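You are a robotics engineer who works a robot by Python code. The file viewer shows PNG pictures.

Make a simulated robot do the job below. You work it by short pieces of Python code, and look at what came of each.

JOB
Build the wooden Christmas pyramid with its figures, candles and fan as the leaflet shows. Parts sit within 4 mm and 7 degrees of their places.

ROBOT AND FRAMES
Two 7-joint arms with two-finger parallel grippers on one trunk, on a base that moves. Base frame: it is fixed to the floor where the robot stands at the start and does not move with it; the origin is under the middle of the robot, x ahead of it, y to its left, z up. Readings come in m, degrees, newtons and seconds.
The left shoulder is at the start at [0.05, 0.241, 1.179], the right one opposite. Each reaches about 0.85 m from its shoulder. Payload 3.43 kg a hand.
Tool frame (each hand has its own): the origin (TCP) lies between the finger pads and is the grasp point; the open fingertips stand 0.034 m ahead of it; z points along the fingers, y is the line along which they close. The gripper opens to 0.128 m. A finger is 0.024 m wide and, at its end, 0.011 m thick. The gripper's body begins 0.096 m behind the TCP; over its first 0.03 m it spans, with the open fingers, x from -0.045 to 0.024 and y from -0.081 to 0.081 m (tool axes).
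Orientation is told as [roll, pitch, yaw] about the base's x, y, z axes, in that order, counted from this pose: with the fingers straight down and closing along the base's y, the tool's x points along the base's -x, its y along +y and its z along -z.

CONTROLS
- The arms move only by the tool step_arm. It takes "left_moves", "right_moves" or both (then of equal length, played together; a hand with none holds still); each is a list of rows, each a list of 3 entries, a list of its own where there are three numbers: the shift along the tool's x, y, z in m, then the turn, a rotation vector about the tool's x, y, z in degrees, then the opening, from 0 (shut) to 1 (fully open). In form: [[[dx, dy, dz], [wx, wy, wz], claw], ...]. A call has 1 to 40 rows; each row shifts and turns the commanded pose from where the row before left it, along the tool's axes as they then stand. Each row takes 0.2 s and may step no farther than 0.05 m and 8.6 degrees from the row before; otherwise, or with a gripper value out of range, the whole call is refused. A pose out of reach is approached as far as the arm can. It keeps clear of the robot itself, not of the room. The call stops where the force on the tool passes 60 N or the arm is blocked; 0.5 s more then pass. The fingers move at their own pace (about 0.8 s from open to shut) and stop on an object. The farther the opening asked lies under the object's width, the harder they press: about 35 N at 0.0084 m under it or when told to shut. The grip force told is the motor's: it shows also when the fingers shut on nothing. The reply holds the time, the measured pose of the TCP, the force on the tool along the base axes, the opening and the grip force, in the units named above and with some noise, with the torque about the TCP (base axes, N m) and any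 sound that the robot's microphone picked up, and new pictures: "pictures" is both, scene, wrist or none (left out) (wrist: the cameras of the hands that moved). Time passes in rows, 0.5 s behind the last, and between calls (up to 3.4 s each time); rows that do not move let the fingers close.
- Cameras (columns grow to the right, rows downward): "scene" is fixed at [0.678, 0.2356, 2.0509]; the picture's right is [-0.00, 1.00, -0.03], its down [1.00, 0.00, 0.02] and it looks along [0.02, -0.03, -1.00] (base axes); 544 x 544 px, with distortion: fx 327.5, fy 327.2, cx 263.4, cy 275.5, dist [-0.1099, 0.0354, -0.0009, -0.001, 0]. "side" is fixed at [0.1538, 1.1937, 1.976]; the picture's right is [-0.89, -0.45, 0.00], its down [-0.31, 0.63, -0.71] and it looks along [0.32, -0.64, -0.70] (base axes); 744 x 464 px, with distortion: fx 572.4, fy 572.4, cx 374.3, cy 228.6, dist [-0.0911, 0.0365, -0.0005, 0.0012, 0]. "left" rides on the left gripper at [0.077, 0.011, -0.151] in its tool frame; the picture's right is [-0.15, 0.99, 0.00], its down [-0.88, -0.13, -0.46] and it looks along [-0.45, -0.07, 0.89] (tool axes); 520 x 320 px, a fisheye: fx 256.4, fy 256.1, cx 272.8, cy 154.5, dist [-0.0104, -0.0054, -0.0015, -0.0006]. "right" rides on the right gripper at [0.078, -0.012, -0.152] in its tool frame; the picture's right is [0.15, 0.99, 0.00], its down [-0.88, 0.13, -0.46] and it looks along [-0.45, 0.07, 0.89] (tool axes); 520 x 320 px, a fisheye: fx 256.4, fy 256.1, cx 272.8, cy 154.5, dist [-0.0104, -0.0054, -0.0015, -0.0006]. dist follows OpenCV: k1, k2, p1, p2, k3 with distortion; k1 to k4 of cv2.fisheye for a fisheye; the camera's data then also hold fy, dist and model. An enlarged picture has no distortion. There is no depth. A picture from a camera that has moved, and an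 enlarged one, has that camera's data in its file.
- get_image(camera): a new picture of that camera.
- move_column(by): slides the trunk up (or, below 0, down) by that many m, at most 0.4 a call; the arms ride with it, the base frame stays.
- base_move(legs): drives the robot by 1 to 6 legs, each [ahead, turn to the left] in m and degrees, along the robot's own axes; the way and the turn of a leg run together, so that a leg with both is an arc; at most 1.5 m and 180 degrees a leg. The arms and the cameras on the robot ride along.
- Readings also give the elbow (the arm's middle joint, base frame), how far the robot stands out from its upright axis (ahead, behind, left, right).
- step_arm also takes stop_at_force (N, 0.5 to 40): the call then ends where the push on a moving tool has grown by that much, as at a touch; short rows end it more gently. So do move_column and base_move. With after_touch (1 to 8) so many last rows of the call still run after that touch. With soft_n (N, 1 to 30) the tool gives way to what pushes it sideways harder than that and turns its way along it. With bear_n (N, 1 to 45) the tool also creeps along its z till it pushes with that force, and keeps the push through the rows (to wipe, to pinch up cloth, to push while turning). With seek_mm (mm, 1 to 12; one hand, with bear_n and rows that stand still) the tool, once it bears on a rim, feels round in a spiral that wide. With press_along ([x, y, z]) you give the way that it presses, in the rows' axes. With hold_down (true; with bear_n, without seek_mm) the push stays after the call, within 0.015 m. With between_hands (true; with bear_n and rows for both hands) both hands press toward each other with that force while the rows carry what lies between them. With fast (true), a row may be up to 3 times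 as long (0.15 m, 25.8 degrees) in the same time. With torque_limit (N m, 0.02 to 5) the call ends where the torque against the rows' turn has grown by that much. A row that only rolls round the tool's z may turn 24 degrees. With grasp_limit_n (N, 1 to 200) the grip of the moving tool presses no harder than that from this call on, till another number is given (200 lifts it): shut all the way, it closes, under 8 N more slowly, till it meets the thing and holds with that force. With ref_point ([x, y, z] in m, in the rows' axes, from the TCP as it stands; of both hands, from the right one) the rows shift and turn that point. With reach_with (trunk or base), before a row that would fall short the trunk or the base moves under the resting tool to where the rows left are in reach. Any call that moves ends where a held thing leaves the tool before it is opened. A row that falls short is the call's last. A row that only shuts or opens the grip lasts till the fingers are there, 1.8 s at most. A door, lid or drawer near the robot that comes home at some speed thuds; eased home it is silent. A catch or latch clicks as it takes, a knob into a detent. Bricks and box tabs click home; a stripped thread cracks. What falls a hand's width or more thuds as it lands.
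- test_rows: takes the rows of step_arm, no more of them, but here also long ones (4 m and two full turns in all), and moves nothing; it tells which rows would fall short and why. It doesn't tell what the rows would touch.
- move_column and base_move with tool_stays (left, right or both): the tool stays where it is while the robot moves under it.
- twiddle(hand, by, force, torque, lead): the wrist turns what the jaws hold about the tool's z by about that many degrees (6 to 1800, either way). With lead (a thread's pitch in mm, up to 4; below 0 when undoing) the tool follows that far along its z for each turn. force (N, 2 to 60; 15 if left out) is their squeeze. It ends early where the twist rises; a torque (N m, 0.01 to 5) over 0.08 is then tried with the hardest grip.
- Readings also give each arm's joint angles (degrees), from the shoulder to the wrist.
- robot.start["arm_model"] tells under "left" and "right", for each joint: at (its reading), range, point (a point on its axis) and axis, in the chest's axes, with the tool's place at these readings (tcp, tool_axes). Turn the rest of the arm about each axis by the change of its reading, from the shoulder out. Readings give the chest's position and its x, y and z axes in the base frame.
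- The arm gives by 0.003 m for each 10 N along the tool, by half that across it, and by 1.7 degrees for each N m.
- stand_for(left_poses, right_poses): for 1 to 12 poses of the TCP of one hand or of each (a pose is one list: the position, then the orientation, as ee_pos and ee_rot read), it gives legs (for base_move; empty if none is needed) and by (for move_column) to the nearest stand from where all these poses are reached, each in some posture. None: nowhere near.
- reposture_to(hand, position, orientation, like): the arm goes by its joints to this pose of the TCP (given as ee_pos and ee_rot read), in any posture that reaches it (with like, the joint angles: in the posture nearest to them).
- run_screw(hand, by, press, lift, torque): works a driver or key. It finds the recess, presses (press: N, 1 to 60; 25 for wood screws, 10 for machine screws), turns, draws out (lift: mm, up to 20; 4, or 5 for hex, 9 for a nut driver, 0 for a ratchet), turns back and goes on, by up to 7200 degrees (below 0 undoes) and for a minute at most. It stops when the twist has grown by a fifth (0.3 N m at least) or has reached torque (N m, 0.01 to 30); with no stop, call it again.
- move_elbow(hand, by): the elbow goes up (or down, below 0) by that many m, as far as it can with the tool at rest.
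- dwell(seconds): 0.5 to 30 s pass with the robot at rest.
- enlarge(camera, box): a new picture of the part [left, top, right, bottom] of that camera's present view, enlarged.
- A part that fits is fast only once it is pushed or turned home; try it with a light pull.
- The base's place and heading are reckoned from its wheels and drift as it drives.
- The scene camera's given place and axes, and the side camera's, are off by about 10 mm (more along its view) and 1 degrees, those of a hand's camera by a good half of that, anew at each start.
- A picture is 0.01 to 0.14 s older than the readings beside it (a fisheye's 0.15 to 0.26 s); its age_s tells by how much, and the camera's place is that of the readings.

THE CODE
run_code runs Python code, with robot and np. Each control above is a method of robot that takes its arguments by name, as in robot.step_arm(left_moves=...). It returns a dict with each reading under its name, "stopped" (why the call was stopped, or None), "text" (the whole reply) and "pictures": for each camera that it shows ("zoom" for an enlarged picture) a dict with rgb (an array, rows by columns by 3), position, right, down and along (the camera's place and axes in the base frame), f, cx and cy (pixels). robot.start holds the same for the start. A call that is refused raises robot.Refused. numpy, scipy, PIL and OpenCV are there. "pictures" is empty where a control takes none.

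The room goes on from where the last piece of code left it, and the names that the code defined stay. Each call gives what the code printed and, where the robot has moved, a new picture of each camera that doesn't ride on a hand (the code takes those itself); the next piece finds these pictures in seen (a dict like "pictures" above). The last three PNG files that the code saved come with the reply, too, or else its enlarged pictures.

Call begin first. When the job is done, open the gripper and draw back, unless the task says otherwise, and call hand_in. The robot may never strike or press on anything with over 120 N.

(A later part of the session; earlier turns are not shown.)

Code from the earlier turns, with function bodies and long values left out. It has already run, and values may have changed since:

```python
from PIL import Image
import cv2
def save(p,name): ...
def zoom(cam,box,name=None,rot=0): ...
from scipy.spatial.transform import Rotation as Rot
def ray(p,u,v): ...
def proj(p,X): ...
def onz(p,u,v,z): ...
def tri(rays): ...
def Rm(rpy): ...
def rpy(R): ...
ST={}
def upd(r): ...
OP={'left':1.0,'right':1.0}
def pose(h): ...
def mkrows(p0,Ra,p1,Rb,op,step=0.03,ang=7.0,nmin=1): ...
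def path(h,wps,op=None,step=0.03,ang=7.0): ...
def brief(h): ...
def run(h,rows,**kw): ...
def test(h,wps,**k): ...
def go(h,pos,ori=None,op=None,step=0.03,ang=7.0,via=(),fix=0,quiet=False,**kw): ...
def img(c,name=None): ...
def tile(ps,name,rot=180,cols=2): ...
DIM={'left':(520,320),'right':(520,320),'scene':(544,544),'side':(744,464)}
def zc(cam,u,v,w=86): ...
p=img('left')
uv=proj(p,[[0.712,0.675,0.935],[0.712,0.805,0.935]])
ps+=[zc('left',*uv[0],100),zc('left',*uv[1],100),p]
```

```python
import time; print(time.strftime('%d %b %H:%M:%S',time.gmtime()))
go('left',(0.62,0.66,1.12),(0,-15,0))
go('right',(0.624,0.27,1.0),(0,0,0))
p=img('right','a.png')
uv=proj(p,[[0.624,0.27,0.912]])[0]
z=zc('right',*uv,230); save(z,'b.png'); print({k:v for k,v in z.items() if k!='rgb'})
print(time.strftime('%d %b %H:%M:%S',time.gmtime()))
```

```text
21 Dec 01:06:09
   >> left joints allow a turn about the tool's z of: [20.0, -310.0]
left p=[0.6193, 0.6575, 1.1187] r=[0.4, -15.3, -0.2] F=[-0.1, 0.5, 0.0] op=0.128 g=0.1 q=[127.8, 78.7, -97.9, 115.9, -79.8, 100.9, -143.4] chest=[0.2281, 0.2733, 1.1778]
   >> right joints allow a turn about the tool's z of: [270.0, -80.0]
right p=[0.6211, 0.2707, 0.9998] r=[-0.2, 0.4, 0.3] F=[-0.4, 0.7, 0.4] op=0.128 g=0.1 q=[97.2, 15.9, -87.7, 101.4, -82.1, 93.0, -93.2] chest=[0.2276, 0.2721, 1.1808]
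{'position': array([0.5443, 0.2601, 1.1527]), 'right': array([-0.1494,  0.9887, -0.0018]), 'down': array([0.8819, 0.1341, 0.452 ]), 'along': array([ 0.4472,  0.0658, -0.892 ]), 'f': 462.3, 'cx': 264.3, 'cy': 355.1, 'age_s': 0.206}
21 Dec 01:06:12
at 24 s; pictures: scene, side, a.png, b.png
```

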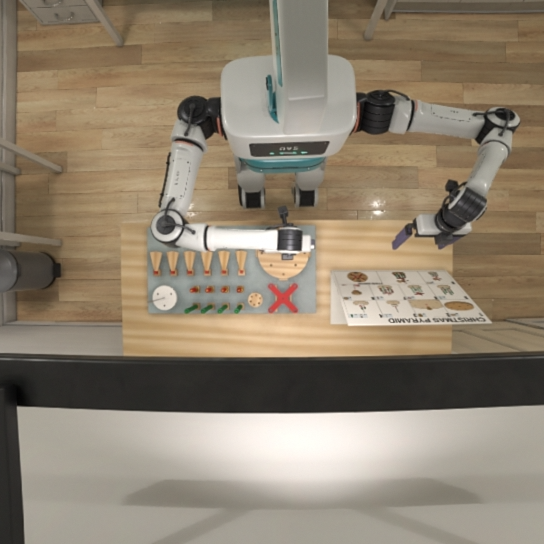

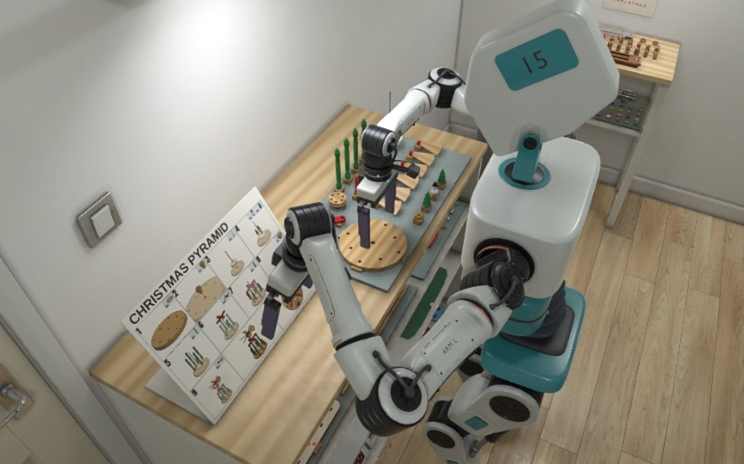

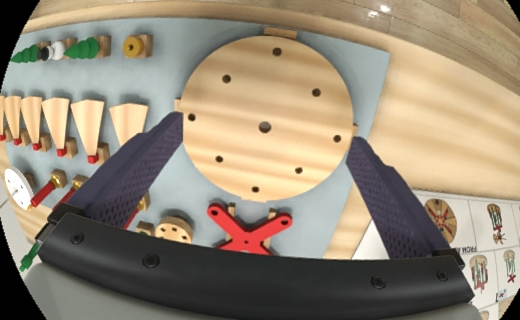

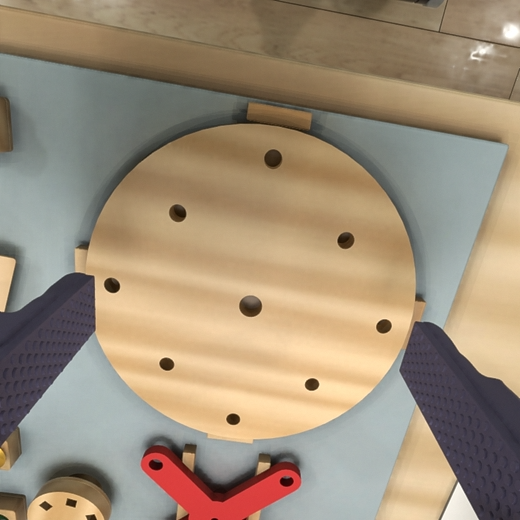

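```python
from scipy import ndimage as ndi
from scipy.optimize import least_squares
ZR=[[0,0,0],[0,0,0]]
def settle(h,n=2):
    return run(h,[ZR+[OP[h]]]*n)
def find_holes(p,pred,rad_px,thr=0.6):
    g=p['rgb'].astype(float)[:,:,0]
    out=[]
    for (u,v),rp in zip(pred,rad_px):
        W=int(max(4.0*rp,26));u0=int(round(u))-W;v0=int(round(v))-W
        if u0<-W//2 or v0<-W//2 or u0+2*W>g.shape[1]+W//2 or v0+2*W>g.shape[0]+W//2: out.append(None);continue
        u0=max(u0,0);v0=max(v0,0)
        sub=g[v0:v0+2*W,u0:u0+2*W]
        s=cv2.resize(sub,None,fx=4,fy=4,interpolation=cv2.INTER_CUBIC)
        bg=np.percentile(sub,65)
        m=(s<thr*bg).astype(np.uint8)
        cs,_=cv2.findContours(m,cv2.RETR_EXTERNAL,cv2.CHAIN_APPROX_NONE)
        best=None
        for c in cs:
            if len(c)<20: continue
            hull=cv2.convexHull(c);A=cv2.contourArea(hull)/16
            x,y,w,h=cv2.boundingRect(c)
            if x==0 or y==0 or x+w>=s.shape[1] or y+h>=s.shape[0]: continue
            if not(0.4*np.pi*rp**2<A<1.7*np.pi*rp**2) or cv2.contourArea(c)/16<0.85*A: continue
            M=cv2.moments(hull);cu=(M['m10']/M['m00']+0.5)/4-0.5+u0;cv=(M['m01']/M['m00']+0.5)/4-0.5+v0
            d=np.hypot(cu-u,cv-v)
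            if best is None or d<best[0]: best=(d,cu,cv,A)
        out.append(None if best is None else best[1:])
    return out
z=zc('right',*uv,230)
px0=[(250,306),(233,419),(312,384),(384,326),(346,240),(273,158),(177,213),(112,285),(167,364)]
H0=np.array([onz(z,*q,0.912) for q in px0]);print(H0)
HR=np.array([0.0058]+[0.004]*8)
def holeview(h,H=None):
    H=H0 if H is None else H
    p=img(h);uv=proj(p,H);c=(uv.min(0)+uv.max(0))/2;w=min(np.ptp(uv,axis=0).max()+40,318)
    z=zc(h,*c,w);pr=proj(z,H)
    dist=(H-z['position'])@z['along']
    f=find_holes(z,pr,HR*z['f']/dist)
    return z,f
CAL=[]
def calview(h,pos,ori,L):
    go(h,pos,ori,quiet=True);settle(h,3)
    z,f=holeview(h);L.append((z,f,dict(ST)));print(brief(h),sum(x is not None for x in f))
for pos,ori in [((0.624,0.27,1.0),(0,0,0)),((0.624,0.27,1.08),(0,0,0)),((0.68,0.27,1.0),(0,0,0)),((0.624,0.27,1.0),(0,0,45)),((0.624,0.27,1.02),(0,0,-45)),((0.624,0.27,1.02),(0,0,-90))]:
    print(test('right',[(pos,ori)]))
    calview('right',pos,ori,CAL)
def mark(z,f):
    im=z['rgb'].copy()
    for q in f:
        if q is not None: cv2.drawMarker(im,(int(round(q[0])),int(round(q[1]))),(0,255,0),0,8,1)
    return im
tile([mark(z,f) for z,f,_ in CAL],'a.png',cols=3)
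```

```text
[[0.636  0.2655 0.912 ]
 [0.7124 0.2651 0.912 ]
 [0.68   0.3092 0.912 ]
 [0.6366 0.342  0.912 ]
 [0.5925 0.3097 0.912 ]
 [0.5595 0.2661 0.912 ]
 [0.592  0.2222 0.912 ]
 [0.6352 0.1898 0.912 ]
 [0.6794 0.222  0.912 ]]
every row is in reach
   >> right joints allow a turn about the tool's z of: [270.0, -80.0]
   >> right joints allow a turn about the tool's z of: [270.0, -80.0]
right p=[0.626, 0.2699, 1.0004] r=[0.1, -0.3, -0.1] F=[0.3, 0.3, 0.0] op=0.128 g=0.1 q=[97.2, 16.3, -87.7, 101.3, -82.7, 92.7, -93.3] chest=[0.2277, 0.2722, 1.1808] 9
every row is in reach
   >> right joints allow a turn about the tool's z of: [310.0, -80.0]
   >> right joints allow a turn about the tool's z of: [310.0, -80.0]
right p=[0.623, 0.2688, 1.0785] r=[0.1, -0.3, -0.1] F=[0.3, 0.1, -0.4] op=0.128 g=0.1 q=[105.3, 15.2, -82.5, 96.9, -74.1, 99.2, -94.8] chest=[0.2286, 0.2728, 1.1769] 8
every row is in reach
   >> right joints allow a turn about the tool's z of: [280.0, -60.0]
   >> right joints allow a turn about the tool's z of: [280.0, -60.0]
right p=[0.6813, 0.2717, 1.0002] r=[0.0, 0.1, -0.1] F=[0.1, 1.3, -0.3] op=0.128 g=0.2 q=[97.2, 13.6, -88.6, 88.0, -83.0, 93.4, -104.1] chest=[0.2286, 0.2728, 1.1769] 8
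every row is in reach
   >> right joints allow a turn about the tool's z of: [350.0, -30.0]
   >> right joints allow a turn about the tool's z of: [350.0, -30.0]
right p=[0.6245, 0.2702, 1.0016] r=[0.1, -0.1, 45.1] F=[0.5, -0.4, 0.9] op=0.128 g=0.1 q=[96.0, 16.2, -85.8, 101.1, -83.1, 94.5, -138.5] chest=[0.2286, 0.2728, 1.1769] 9
every row is in reach
   >> right joints allow a turn about the tool's z of: [260.0, -120.0]
   >> right joints allow a turn about the tool's z of: [260.0, -120.0]
right p=[0.6228, 0.2697, 1.0185] r=[-0.2, 0.0, -45.0] F=[0.4, -1.2, -0.2] op=0.128 g=0.1 q=[101.3, 16.0, -89.1, 100.4, -78.4, 92.0, -49.2] chest=[0.2283, 0.2733, 1.1823] 9
every row is in reach
   >> right joints allow a turn about the tool's z of: [220.0, -160.0]
   >> right joints allow a turn about the tool's z of: [220.0, -160.0]
right p=[0.6249, 0.2699, 1.0212] r=[0.1, -0.1, -90.0] F=[-0.4, 0.3, -0.3] op=0.128 g=0.0 q=[104.8, 16.0, -92.3, 100.3, -75.7, 89.3, -4.9] chest=[0.2288, 0.2729, 1.1779] 9
at 39 s; pictures: scene, side, a.png
```

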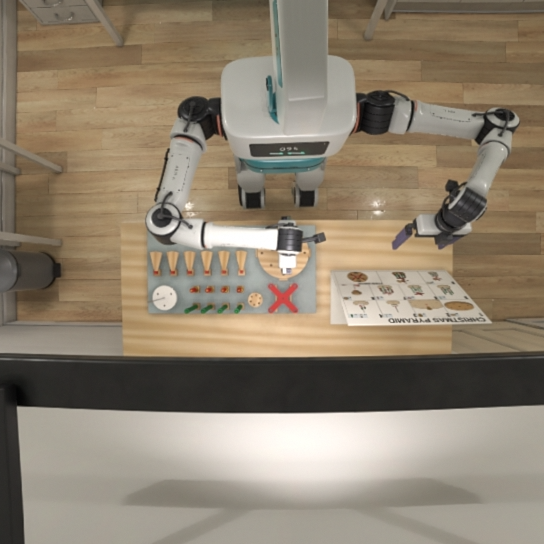

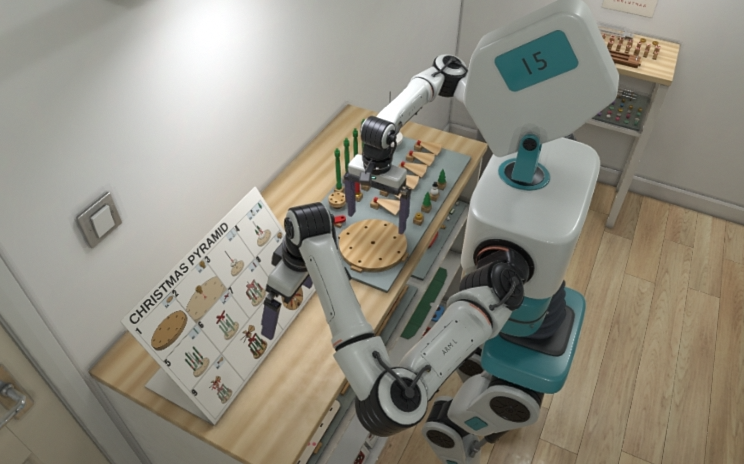

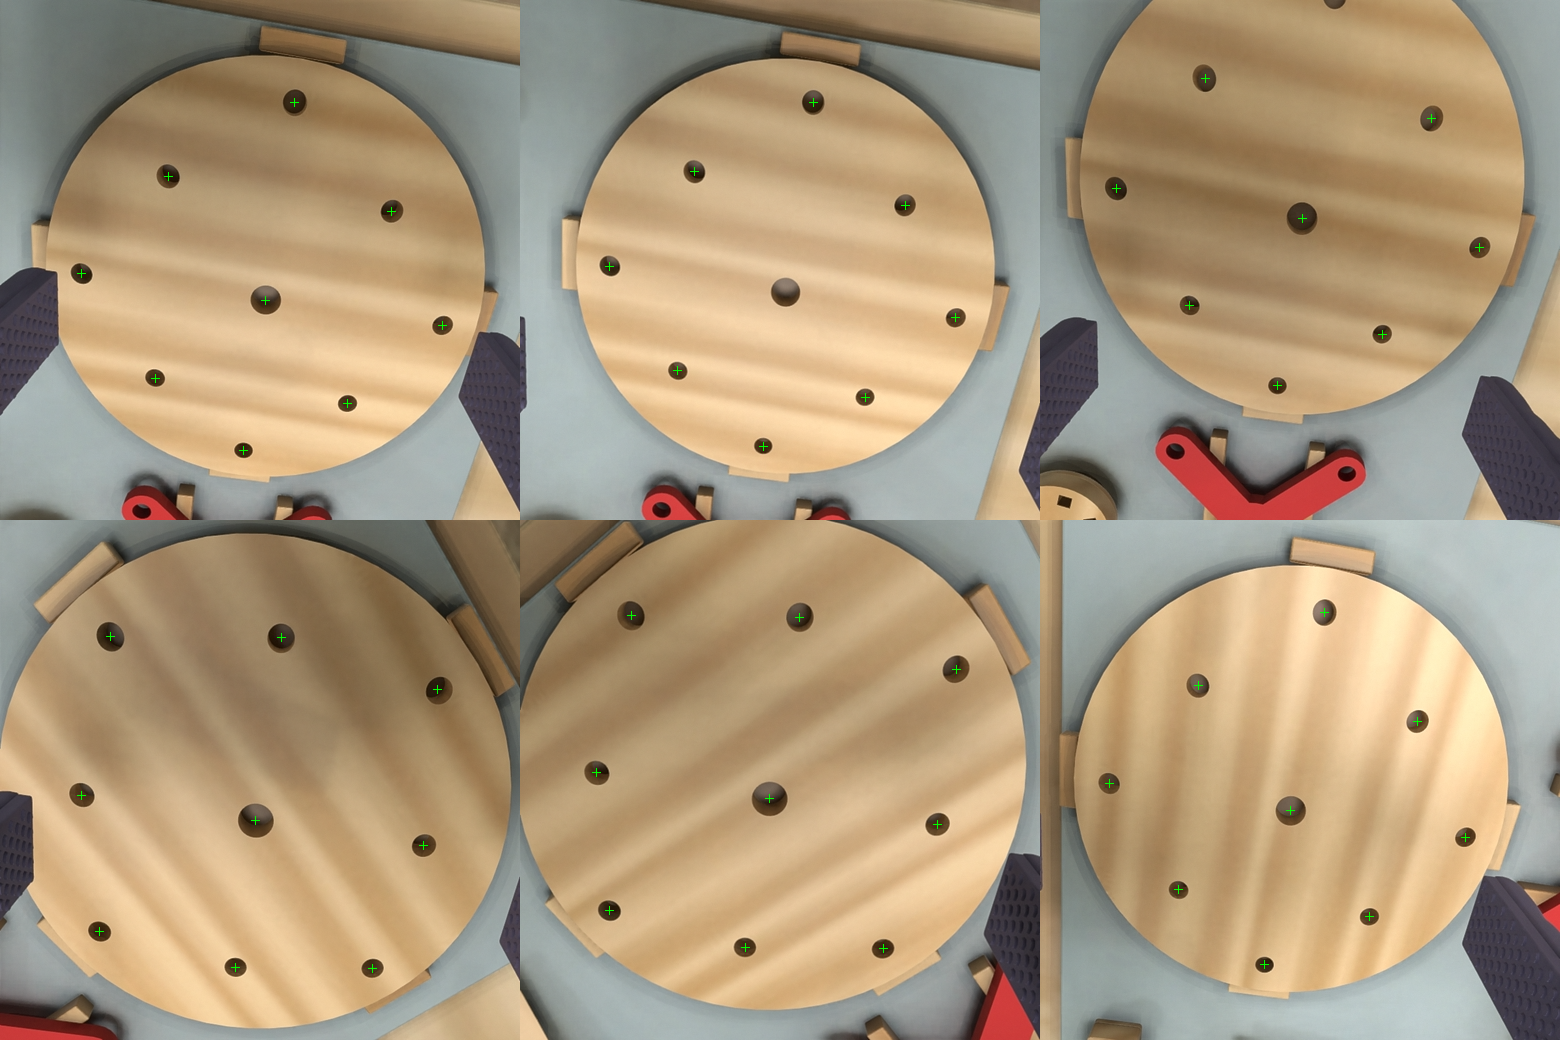

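```python
def run(h,rows,**kw):
    r=None
    for i in range(0,len(rows),40):
        r=upd(robot.step_arm(**{h+'_moves':rows[i:i+40]},**kw))
        OP[h]=rows[i:i+40][-1][2]
        extra=[l for l in r['text'].split('\n') if not l.startswith(('t:','left_','right_','trunk travel','robot x','stands out','chest ','left joints allow','right joints allow'))]
        if extra: print('   >>',' | '.join(extra))
        if r['stopped']: print('STOPPED',r['stopped']);break
    return r
for pos,ori in [((0.624,0.27,1.03),(0,0,-135)),((0.624,0.27,1.03),(0,0,-180)),((0.624,0.27,1.03),(0,0,-90)),((0.624,0.27,1.02),(0,25,-90)),((0.624,0.26,1.02),(0,-22,-90)),((0.624,0.27,1.02),(-25,0,-20)),((0.624,0.27,1.02),(20,0,0)),((0.624,0.27,1.02),(0,-20,0)),((0.624,0.27,1.02),(0,22,0)),((0.624,0.27,1.02),(0,0,0))]:
    t=test('right',[(pos,ori)]);print(t)
    if 'every row' in t: calview('right',pos,ori,CAL)
def corr(p,d):
    q=dict(p);B=np.stack([p['right'],p['down'],p['along']],1)
    U,_,Vt=np.linalg.svd(B);B=U@Vt
    q['position']=np.array(p['position'])+B@d[:3]
    B2=B@Rot.from_rotvec(d[3:6]).as_matrix()
    q['right'],q['down'],q['along']=B2[:,0],B2[:,1],B2[:,2]
    return q
def fitcal(L,d0=np.zeros(6),Hfix=None):
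    def res(x):
        H=x[6:].reshape(-1,3) if Hfix is None else Hfix
        o=[]
        for z,f,_ in L:
            pr=proj(corr(z,x[:6]),H)
            for q,a in zip(f,pr):
                if q is not None: o+=[(a[0]-q[0])/z['f']*250,(a[1]-q[1])/z['f']*250]
        return np.array(o)
    x0=np.r_[d0,H0.ravel()] if Hfix is None else d0
    s=least_squares(res,x0,loss='soft_l1',f_scale=0.3,x_scale=0.001)
    return s
s=fitcal(CAL);DR=s.x[:6];H=s.x[6:].reshape(-1,3)
print(DR[:3]*1000,np.degrees(DR[3:]),'rms mm',s.fun.std());print(H)
for z,f,st in CAL:
    zz=corr(z,DR);e=np.array([onz(zz,q[0],q[1],H[i,2])-H[i] for i,q in enumerate(f) if q is not None])*1000
    print(st['right_ee_rot'],e.mean(0)[:2].round(2),e.std(0)[:2].round(2))
```

```text
every row is in reach
right p=[0.6237, 0.2703, 1.0308] r=[0.0, 0.0, -134.9] F=[1.0, -0.5, -2.0] op=0.128 g=0.1 q=[108.3, 15.8, -94.4, 99.8, -72.5, 87.7, 39.1] chest=[0.2288, 0.2729, 1.1779] 9
every row is in reach
right p=[0.6251, 0.2692, 1.0291] r=[0.0, -0.1, 179.8] F=[0.5, 0.3, -0.2] op=0.128 g=0.0 q=[112.2, 15.4, -99.1, 99.6, -69.2, 83.8, 82.7] chest=[0.2288, 0.2729, 1.1781] 9
every row is in reach
right p=[0.6236, 0.2696, 1.03] r=[0.1, 0.0, -90.1] F=[-1.1, -0.3, -0.8] op=0.128 g=0.1 q=[105.0, 16.0, -90.9, 100.0, -75.3, 90.6, -4.9] chest=[0.2291, 0.2718, 1.1791] 9
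every row is in reach
right p=[0.6243, 0.2714, 1.0213] r=[0.0, 25.0, -89.5] F=[-0.2, 0.0, 0.5] op=0.128 g=0.2 q=[94.3, 34.2, -84.6, 112.6, -79.1, 71.2, -10.9] chest=[0.2291, 0.2718, 1.1791] 9
every row is in reach
right p=[0.6223, 0.2601, 1.0193] r=[0.0, -21.8, -90.3] F=[0.3, -0.5, 0.3] op=0.128 g=0.0 q=[110.6, 0.7, -101.9, 87.8, -70.8, 101.7, -5.6] chest=[0.2287, 0.272, 1.1783] 8
every row is in reach
right p=[0.6257, 0.2687, 1.0197] r=[-25.1, -0.1, -19.8] F=[0.2, -0.1, -0.5] op=0.128 g=0.1 q=[111.0, -4.0, -106.2, 76.8, -62.4, 103.6, -83.7] chest=[0.2295, 0.273, 1.1791] 8
every row is in reach
right p=[0.6227, 0.2697, 1.0213] r=[19.9, -0.1, -0.2] F=[0.2, 0.0, -0.1] op=0.128 g=0.1 q=[104.2, 30.8, -93.9, 110.9, -74.2, 69.2, -99.7] chest=[0.2285, 0.2726, 1.1775] 9
every row is in reach
right p=[0.625, 0.2698, 1.0203] r=[0.1, -19.9, -0.1] F=[0.5, 0.0, -0.2] op=0.128 g=0.0 q=[116.6, 14.8, -102.0, 115.8, -88.6, 78.3, -78.7] chest=[0.2285, 0.2726, 1.1778] 9
every row is in reach
right p=[0.623, 0.2711, 1.0179] r=[-0.1, 22.0, 0.4] F=[0.7, -0.9, 0.1] op=0.128 g=0.0 q=[102.1, 11.1, -96.0, 79.7, -57.1, 96.7, -110.5] chest=[0.2285, 0.2726, 1.1778] 9
every row is in reach
right p=[0.6237, 0.2698, 1.0205] r=[0.3, 0.2, -0.4] F=[-0.4, 0.0, 0.5] op=0.128 g=0.2 q=[109.9, 15.6, -98.3, 100.3, -71.5, 84.0, -96.1] chest=[0.2287, 0.2725, 1.1816] 9
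[ 4.3519 -6.0246  8.8458] [-0.5551 -0.0144 -0.2067] rms mm 0.5992637498574572
[[0.635  0.2697 0.9054]
 [0.7097 0.2694 0.9064]
 [0.678  0.3124 0.9063]
 [0.6352 0.3446 0.9052]
 [0.5922 0.3127 0.9054]
 [0.56   0.2699 0.905 ]
 [0.5918 0.227  0.905 ]
 [0.6346 0.1948 0.9054]
 [0.6778 0.2266 0.9057]]
[0.1, -0.3, -0.1] [0.62 0.04] [0.12 0.11]
[0.1, -0.3, -0.1] [-0.28  0.5 ] [0.14 0.12]
[0.0, 0.1, -0.1] [-0.09 -0.05] [0.15 0.14]
[0.1, -0.1, 45.1] [ 0.62 -0.31] [0.19 0.33]
[-0.2, 0.0, -45.0] [-0.09  0.32] [0.21 0.16]
[0.1, -0.1, -90.0] [ 0.82 -0.44] [0.2  0.24]
[0.0, 0.0, -134.9] [-1.08 -0.27] [0.14 0.24]
[0.0, -0.1, 179.8] [-0.08 -0.02] [0.17 0.14]
[0.1, 0.0, -90.1] [-0.59  0.54] [0.22 0.29]
[0.0, 25.0, -89.5] [0.07 0.94] [0.11 0.24]
[0.0, -21.8, -90.3] [ 0.73 -1.23] [0.19 0.63]
[-25.1, -0.1, -19.8] [-1.4  -0.06] [0.29 0.17]
[19.9, -0.1, -0.2] [ 0.45 -0.48] [0.28 0.24]
[0.1, -19.9, -0.1] [-0.74  0.46] [0.14 0.1 ]
[-0.1, 22.0, 0.4] [0.95 0.04] [0.15 0.16]
[0.3, 0.2, -0.4] [-0.88 -0.11] [0.11 0.11]
at 65 s; pictures: scene, side, 128_zoom.png, 133_zoom.png, 138_zoom.png
```

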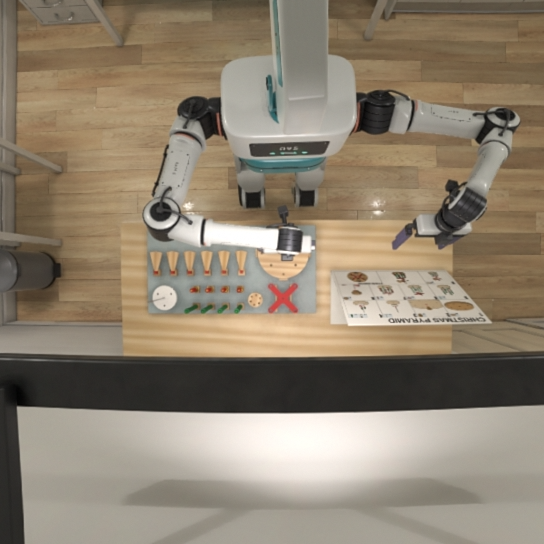

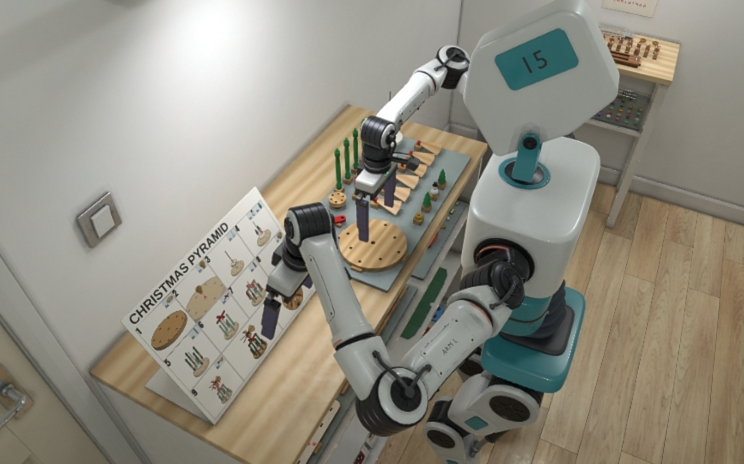

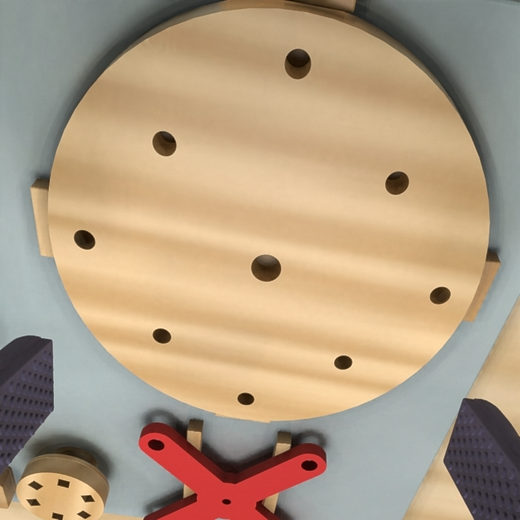

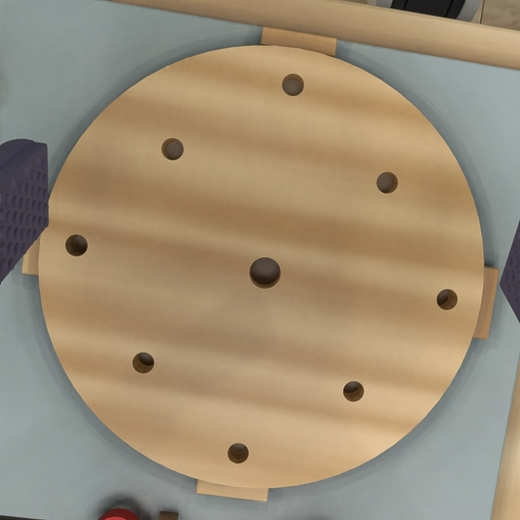

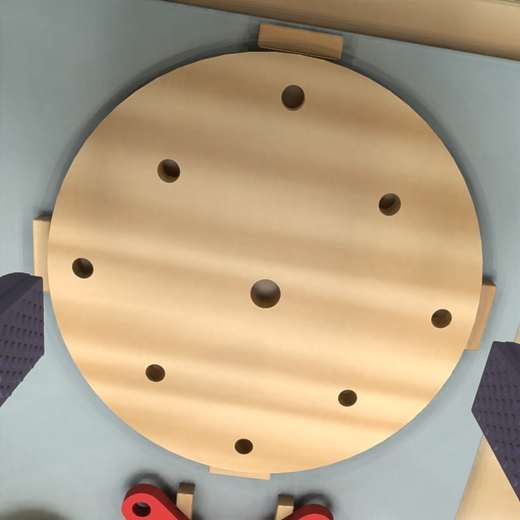

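```python
def grip(h,w,n=1,**kw):
    return run(h,[ZR+[float(np.clip(w/0.128,0,1))]]*n,**kw)
DC={'right':DR,'left':np.zeros(6)}
def Z(h,X,w=86):
    p=corr(img(h),DC[h]);uv=proj(p,X)[0]
    return corr(zc(h,*uv,w),DC[h])
def drawpts(z,pts,col=(0,255,0),im=None,sz=8):
    im=z['rgb'].copy() if im is None else im
    for q in proj(z,pts): cv2.drawMarker(im,(int(round(q[0])),int(round(q[1]))),col,0,sz,1)
    return im
ims=[]
for w in (0.0,0.02):
    grip('right',w,2);settle('right');print(brief('right'))
    p,R=pose('right');z=Z('right',p+R@[0,0,0.02],86)
    w2=ST['right_opening']/2
    pts=[p+R@[a,b,c] for a in(-0.012,0.012) for b in(-w2,w2) for c in(0,0.034)]
    ims.append(drawpts(z,pts))
tile(ims,'a.png')
def Rzx(zd,xd):
    zd=np.array(zd,float);zd/=np.linalg.norm(zd);xd=np.array(xd,float);xd-=zd*(xd@zd);xd/=np.linalg.norm(xd)
    return np.stack([xd,np.cross(zd,xd),zd],1)
RL=Rzx((0.12,-1,-0.25),(0,0,1));print(rpy(RL))
print(test('left',[((0.58,0.56,1.10),(-20,0,60)),((0.58,0.49,1.0),RL)]))
```

```text
right p=[0.6236, 0.2699, 1.0204] r=[0.3, 0.2, -0.4] F=[0.6, 0.2, -0.5] op=0.0001 g=27.3 q=[109.9, 15.6, -98.3, 100.3, -71.5, 84.0, -96.1] chest=[0.2287, 0.2725, 1.1816]
right p=[0.6236, 0.2699, 1.0204] r=[0.3, 0.2, -0.4] F=[0.3, 0.0, -0.8] op=0.0202 g=0.0 q=[109.9, 15.6, -98.3, 100.3, -71.5, 84.0, -96.1] chest=[0.2287, 0.2725, 1.1816]
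[ 0.     76.0598 96.8428]
every row is in reach
at 68 s; pictures: scene, side, a.png
```

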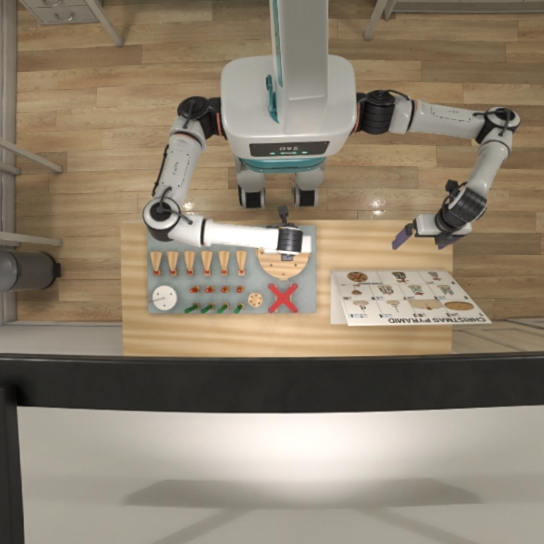

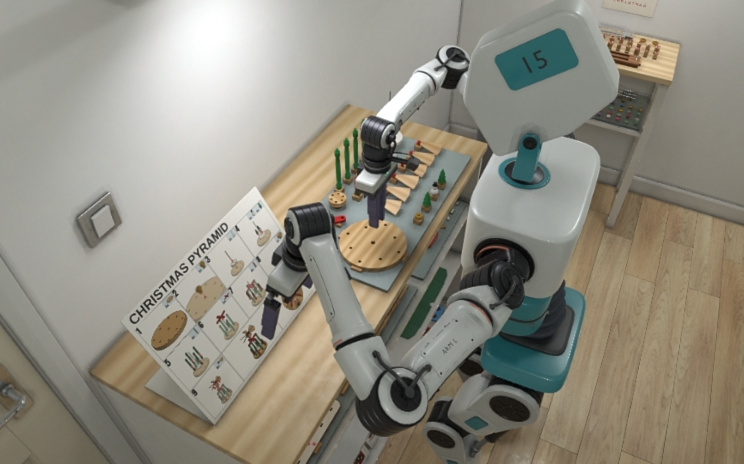

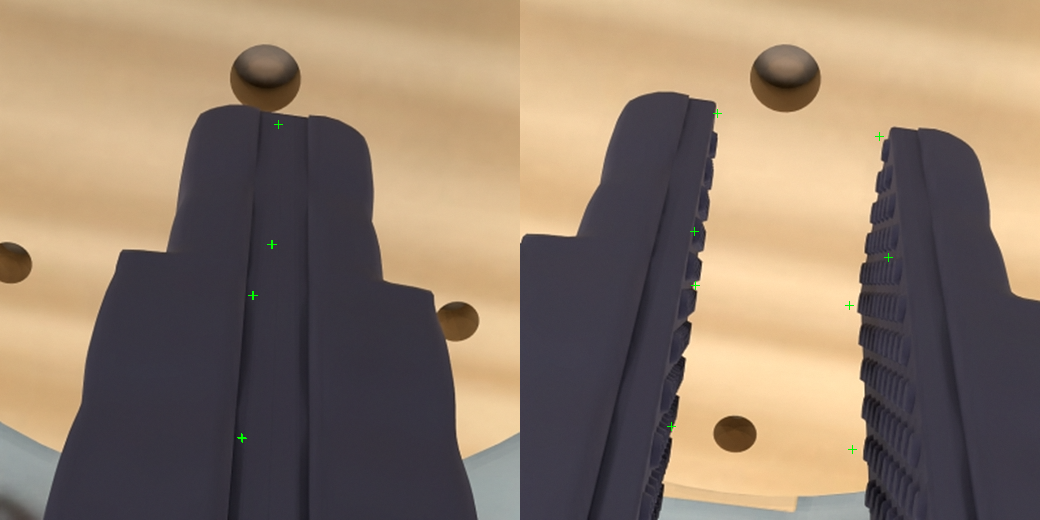

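```python
go('right',(0.624,0.25,1.06),(0,0,0))
go('left',(0.58,0.50,1.02),RL,via=[((0.58,0.56,1.10),(-20,0,60))])
settle('left',3)
p=img('left','a.png')
z,f=holeview('left',H);save(mark(z,f),'b.png')
```

```text
right p=[0.6257, 0.2495, 1.0593] r=[-0.1, 0.0, 0.0] F=[0.7, 0.2, -0.1] op=0.0202 g=0.1 q=[114.3, 19.0, -96.5, 100.6, -67.2, 87.7, -99.2] chest=[0.2282, 0.2726, 1.1805]
left p=[0.5832, 0.4979, 1.0221] r=[0.6, 76.3, 97.5] F=[0.0, 1.2, -0.2] op=0.128 g=0.1 q=[94.1, 89.9, -113.9, 113.9, -13.0, 56.6, -102.7] chest=[0.2282, 0.2725, 1.1806]
at 74 s; pictures: scene, side, a.png, b.png
```

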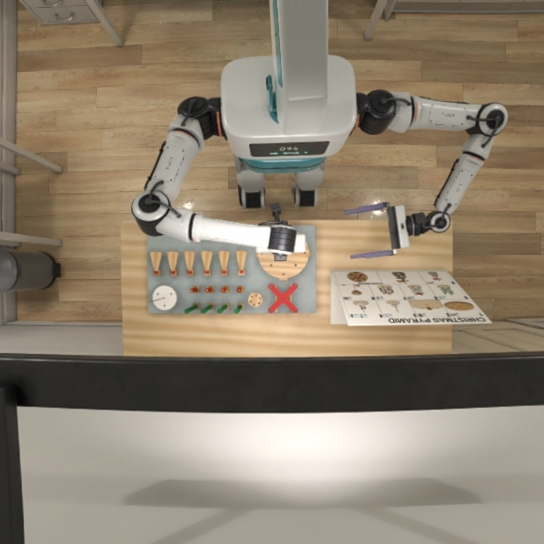

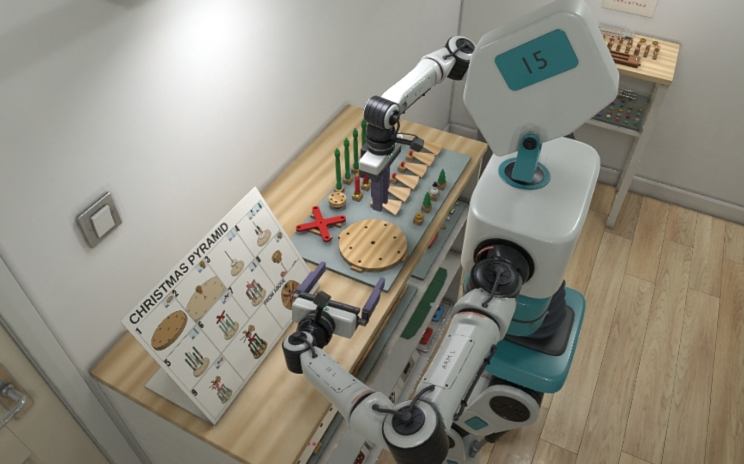

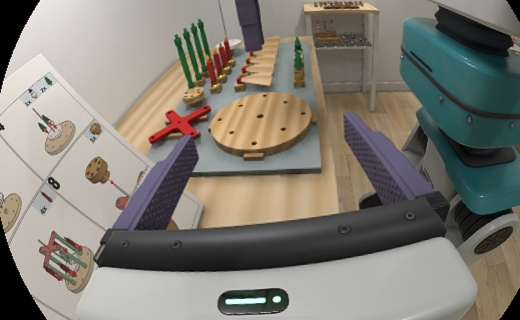

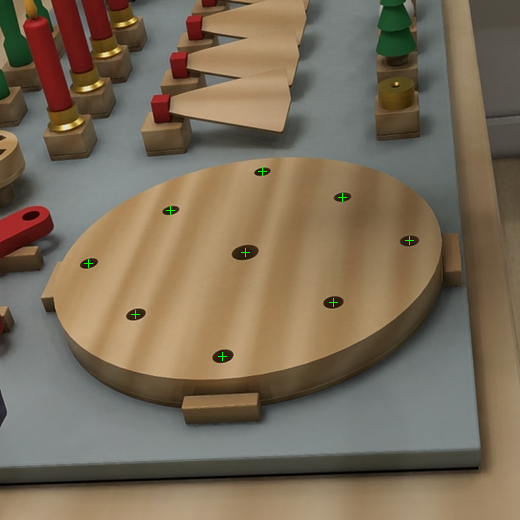

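```python
PC=np.array([0.635,0.2697,0.9055]);PY=np.radians(-0.15)
loc0=np.array([[0,0],[0.075,0],[0.043,0.043],[0,0.075],[-0.043,0.043],[-0.075,0],[-0.043,-0.043],[0,-0.075],[0.043,-0.043]])
c,s_=np.cos(PY),np.sin(PY)
HP=np.c_[loc0@np.array([[c,s_],[-s_,c]])+PC[:2],np.full(9,PC[2])]
print((H-HP)*1000)
def pnp(z,f,pts,d0,sp=0.002,sr=0.4,sig=0.3):
    idx=[i for i,q in enumerate(f) if q is not None]
    uv=np.array([f[i][:2] for i in idx])
    def res(d):
        return np.r_[((proj(corr(z,d),pts[idx])-uv)/sig).ravel(),(d[:3]-d0[:3])/sp,(d[3:]-d0[3:])/np.radians(sr)]
    s=least_squares(res,d0,x_scale=0.001,loss='soft_l1',f_scale=2.0)
    return s.x,float(np.sqrt(np.mean(s.fun[:-6]**2))*sig),len(idx)
DN={'right':DR.copy(),'left':np.zeros(6)}
def loc(h,use=range(9),sp=0.002,sr=0.4,name=None):
    p=corr(img(h),DC[h]);uv=proj(p,HP);c=(uv.min(0)+uv.max(0))/2;w=min(np.ptp(uv,axis=0).max()+40,318)
    z=zc(h,*c,w);zz=corr(z,DC[h]);pr=proj(zz,HP)
    v=HP-zz['position'];dist=v@zz['along'];el=np.abs(v[:,2])/np.linalg.norm(v,axis=1)
    f=find_holes(z,pr,HR*z['f']/dist*np.sqrt(el))
    f=[q if i in use else None for i,q in enumerate(f)]
    d,rms,n=pnp(z,f,HP,DC[h],sp,sr);DN[h]=d
    if name: save(drawpts(corr(z,d),HP,(255,0,0),mark(z,f)),name)
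    print(f'loc {h}: n={n} rms={rms:.2f}px d={((d-DC[h])[:3]*1000).round(1)} {np.degrees((d-DC[h])[3:]).round(2)}')
    return d
def Z(h,X,w=86,d=None):
    d=DN[h] if d is None else d
    p=corr(img(h),d);uv=proj(p,X)[0]
    return corr(zc(h,*uv,w),d)
DC['left']=loc('left',sp=0.008,sr=1.0)
RL=Rzx((0.12,-1,-0.08),(0,0,1))
print(test('left',[((0.585,0.47,0.965),RL)]))
go('left',(0.585,0.47,0.965),RL);settle('left',3)
loc('left',name='a.png')
zl1=Z('left',[0.565,0.133,0.92]);zl2=Z('left',[0.67,0.13,0.92]);zl3=Z('left',[0.78,0.13,0.96],110)
p,R=pose('right');zl4=Z('left',p+[0,0,-0.01])
tile([zl1,zl2,zl3,zl4],'b.png',rot=0)
```

```text
[[-0.0193 -0.0357 -0.0649]
 [-0.2695 -0.0566  0.8685]
 [-0.1221 -0.2261  0.8317]
 [-0.0245 -0.0923 -0.2835]
 [ 0.0826 -0.1133 -0.0621]
 [-0.043   0.0359 -0.4681]
 [-0.1039  0.1792 -0.5317]
 [-0.1814  0.1249 -0.1017]
 [-0.0922  0.0095  0.2082]]
loc left: n=7 rms=0.05px d=[  3.1   3.2 -21.8] [-0.33  0.49 -0.05]
every row is in reach
left p=[0.5833, 0.4727, 0.9635] r=[-0.8, 85.5, 95.9] F=[0.0, -0.2, 0.2] op=0.128 g=0.0 q=[80.9, 79.3, -118.7, 107.3, 6.0, 56.2, -129.9] chest=[0.2282, 0.2725, 1.1806]
loc left: n=9 rms=0.05px d=[-0.7 -2.5  0.1] [-0.04 -0.11 -0.02]
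at 76 s; pictures: scene, side, a.png, b.png
```

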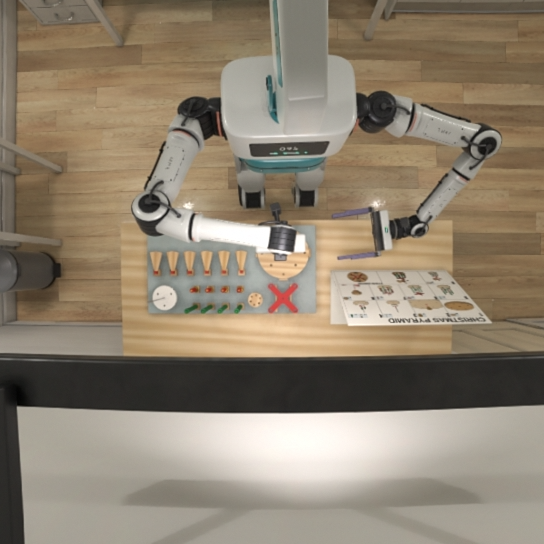

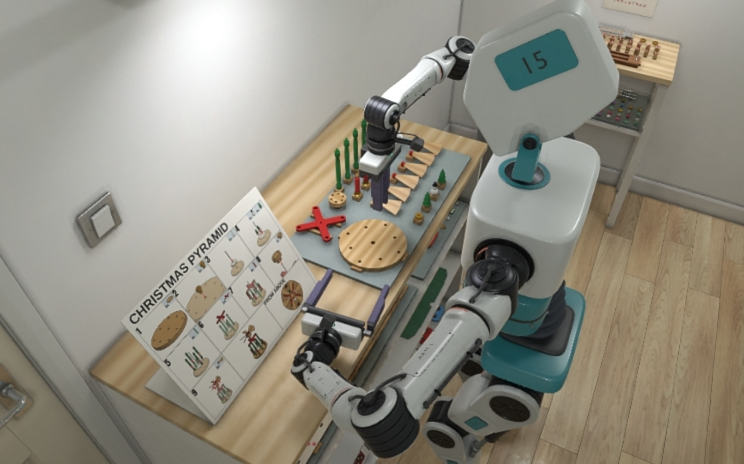

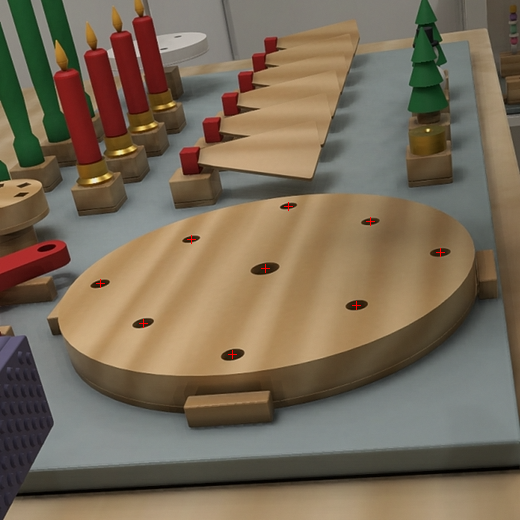

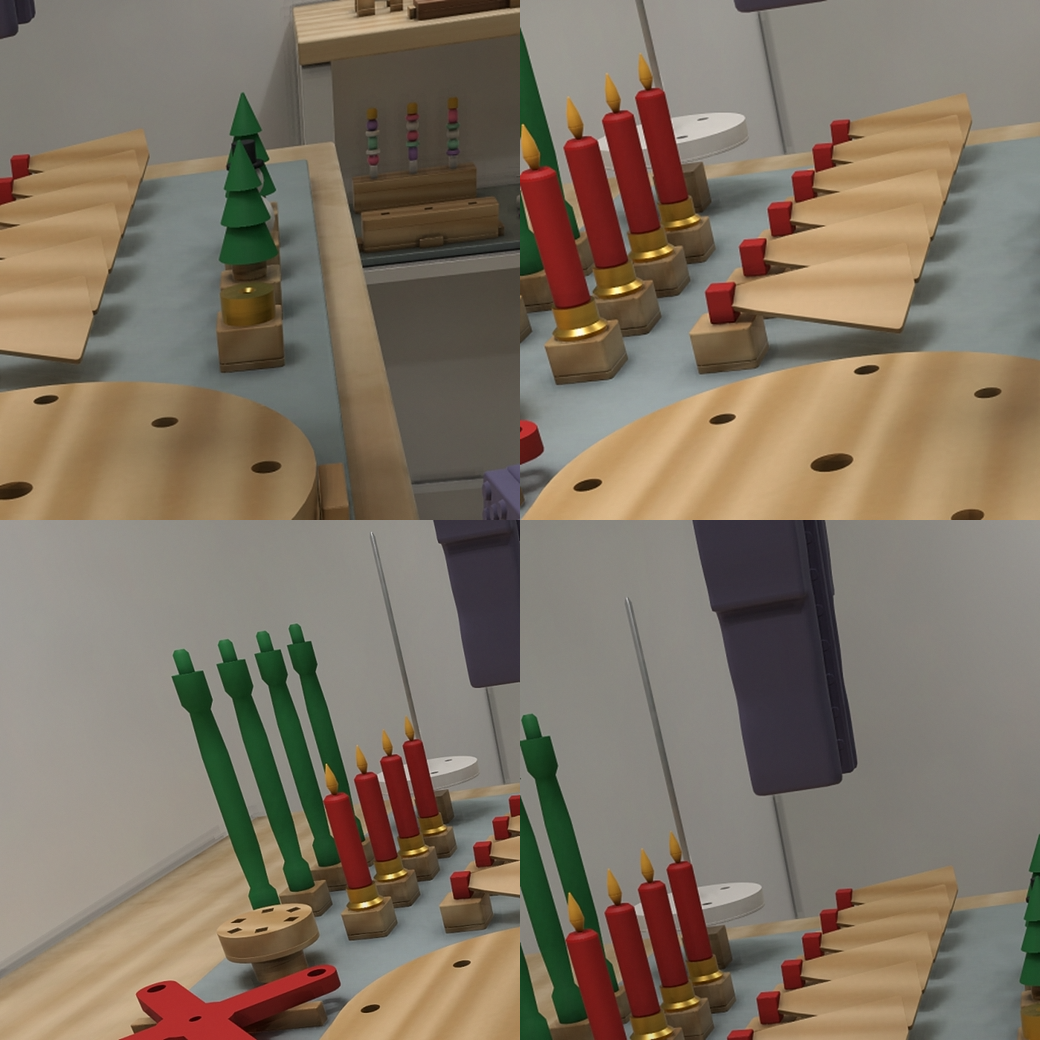

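```python
def rect(z,X,eu,ev,hu,hv,res,labu,labv,step=0.01,grid=True):
    X=np.array(X,float);nu=int(2*hu/res);nv=int(2*hv/res)
    a=(np.arange(nu)-nu/2)*res;b=(np.arange(nv)-nv/2)*res
    P=X+a[None,:,None]*eu+b[:,None,None]*ev-z['position']
    d=P@z['along'];u=(P@z['right'])/d*z['f']+z['cx'];v=(P@z['down'])/d*z['f']+z['cy']
    im=cv2.remap(z['rgb'],u.astype(np.float32),v.astype(np.float32),cv2.INTER_CUBIC)
    if grid:
        ov=im.copy()
        (u0,su),(v0,sv)=labu,labv
        for k in range(int(np.floor((u0-hu)/step)),int(np.ceil((u0+hu)/step))+1):
            x=int(round(nu/2+su*(k*step-u0)/res))
            if 0<=x<nu: cv2.line(ov,(x,0),(x,nv),(0,255,255),1);cv2.putText(im,f'{k*step*1000:.0f}',(x+2,10),0,0.33,(255,255,0),1);cv2.putText(ov,f'{k*step*1000:.0f}',(x+2,10),0,0.33,(255,255,0),1)
        for k in range(int(np.floor((v0-hv)/step)),int(np.ceil((v0+hv)/step))+1):
            y=int(round(nv/2+sv*(k*step-v0)/res))
            if 0<=y<nv: cv2.line(ov,(0,y),(nu,y),(0,255,255),1);cv2.putText(im,f'{k*step*1000:.0f}',(1,y-2),0,0.33,(255,255,0),1);cv2.putText(ov,f'{k*step*1000:.0f}',(1,y-2),0,0.33,(255,255,0),1)
        im=cv2.addWeighted(im,0.7,ov,0.3,0)
    return im
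def hrect(z,X,half=0.026,N=520,step=0.01,grid=True):
    # picture: right=+y, down=+x
    return rect(z,X,np.array([0,1.,0]),np.array([1.,0,0]),half,half,2*half/N,(X[1],1),(X[0],1),step,grid)
def vrect(z,X,half=0.026,N=520,step=0.01,grid=True):
    X=np.array(X,float);n=X-z['position'];n[2]=0;n/=np.linalg.norm(n)
    eu=np.cross(n,[0,0,1.])
    return rect(z,X,eu,np.array([0,0,-1.]),half,half,2*half/N,(0,1),(X[2],-1),step,grid)
grip('right',0.128)
go('right',(0.63,0.14,1.07),(0,0,0));settle('right',3)
loc('right',name='a.png')
zr1=Z('right',[0.565,0.11,0.92],100)
zr2=Z('right',[0.565,0.01,0.92],100)
tile([hrect(zr1,[0.565,0.11,0.917],0.052),hrect(zr2,[0.565,0.01,0.917],0.052),vrect(zl1,[0.566,0.131,0.91]),vrect(zl1,[0.566,0.075,0.935],0.052)],'b.png',rot=0)
```

```text
right p=[0.6298, 0.1402, 1.0712] r=[0.3, -0.2, 0.2] F=[-0.4, -0.1, 0.1] op=0.1279 g=0.0 q=[115.9, 38.3, -97.0, 109.9, -68.0, 91.7, -108.3] chest=[0.2284, 0.2726, 1.1809]
loc right: n=8 rms=0.11px d=[-1.7  4.3 -1.1] [ 0.58  0.02 -0.09]
at 80 s; pictures: scene, side, a.png, b.png
```

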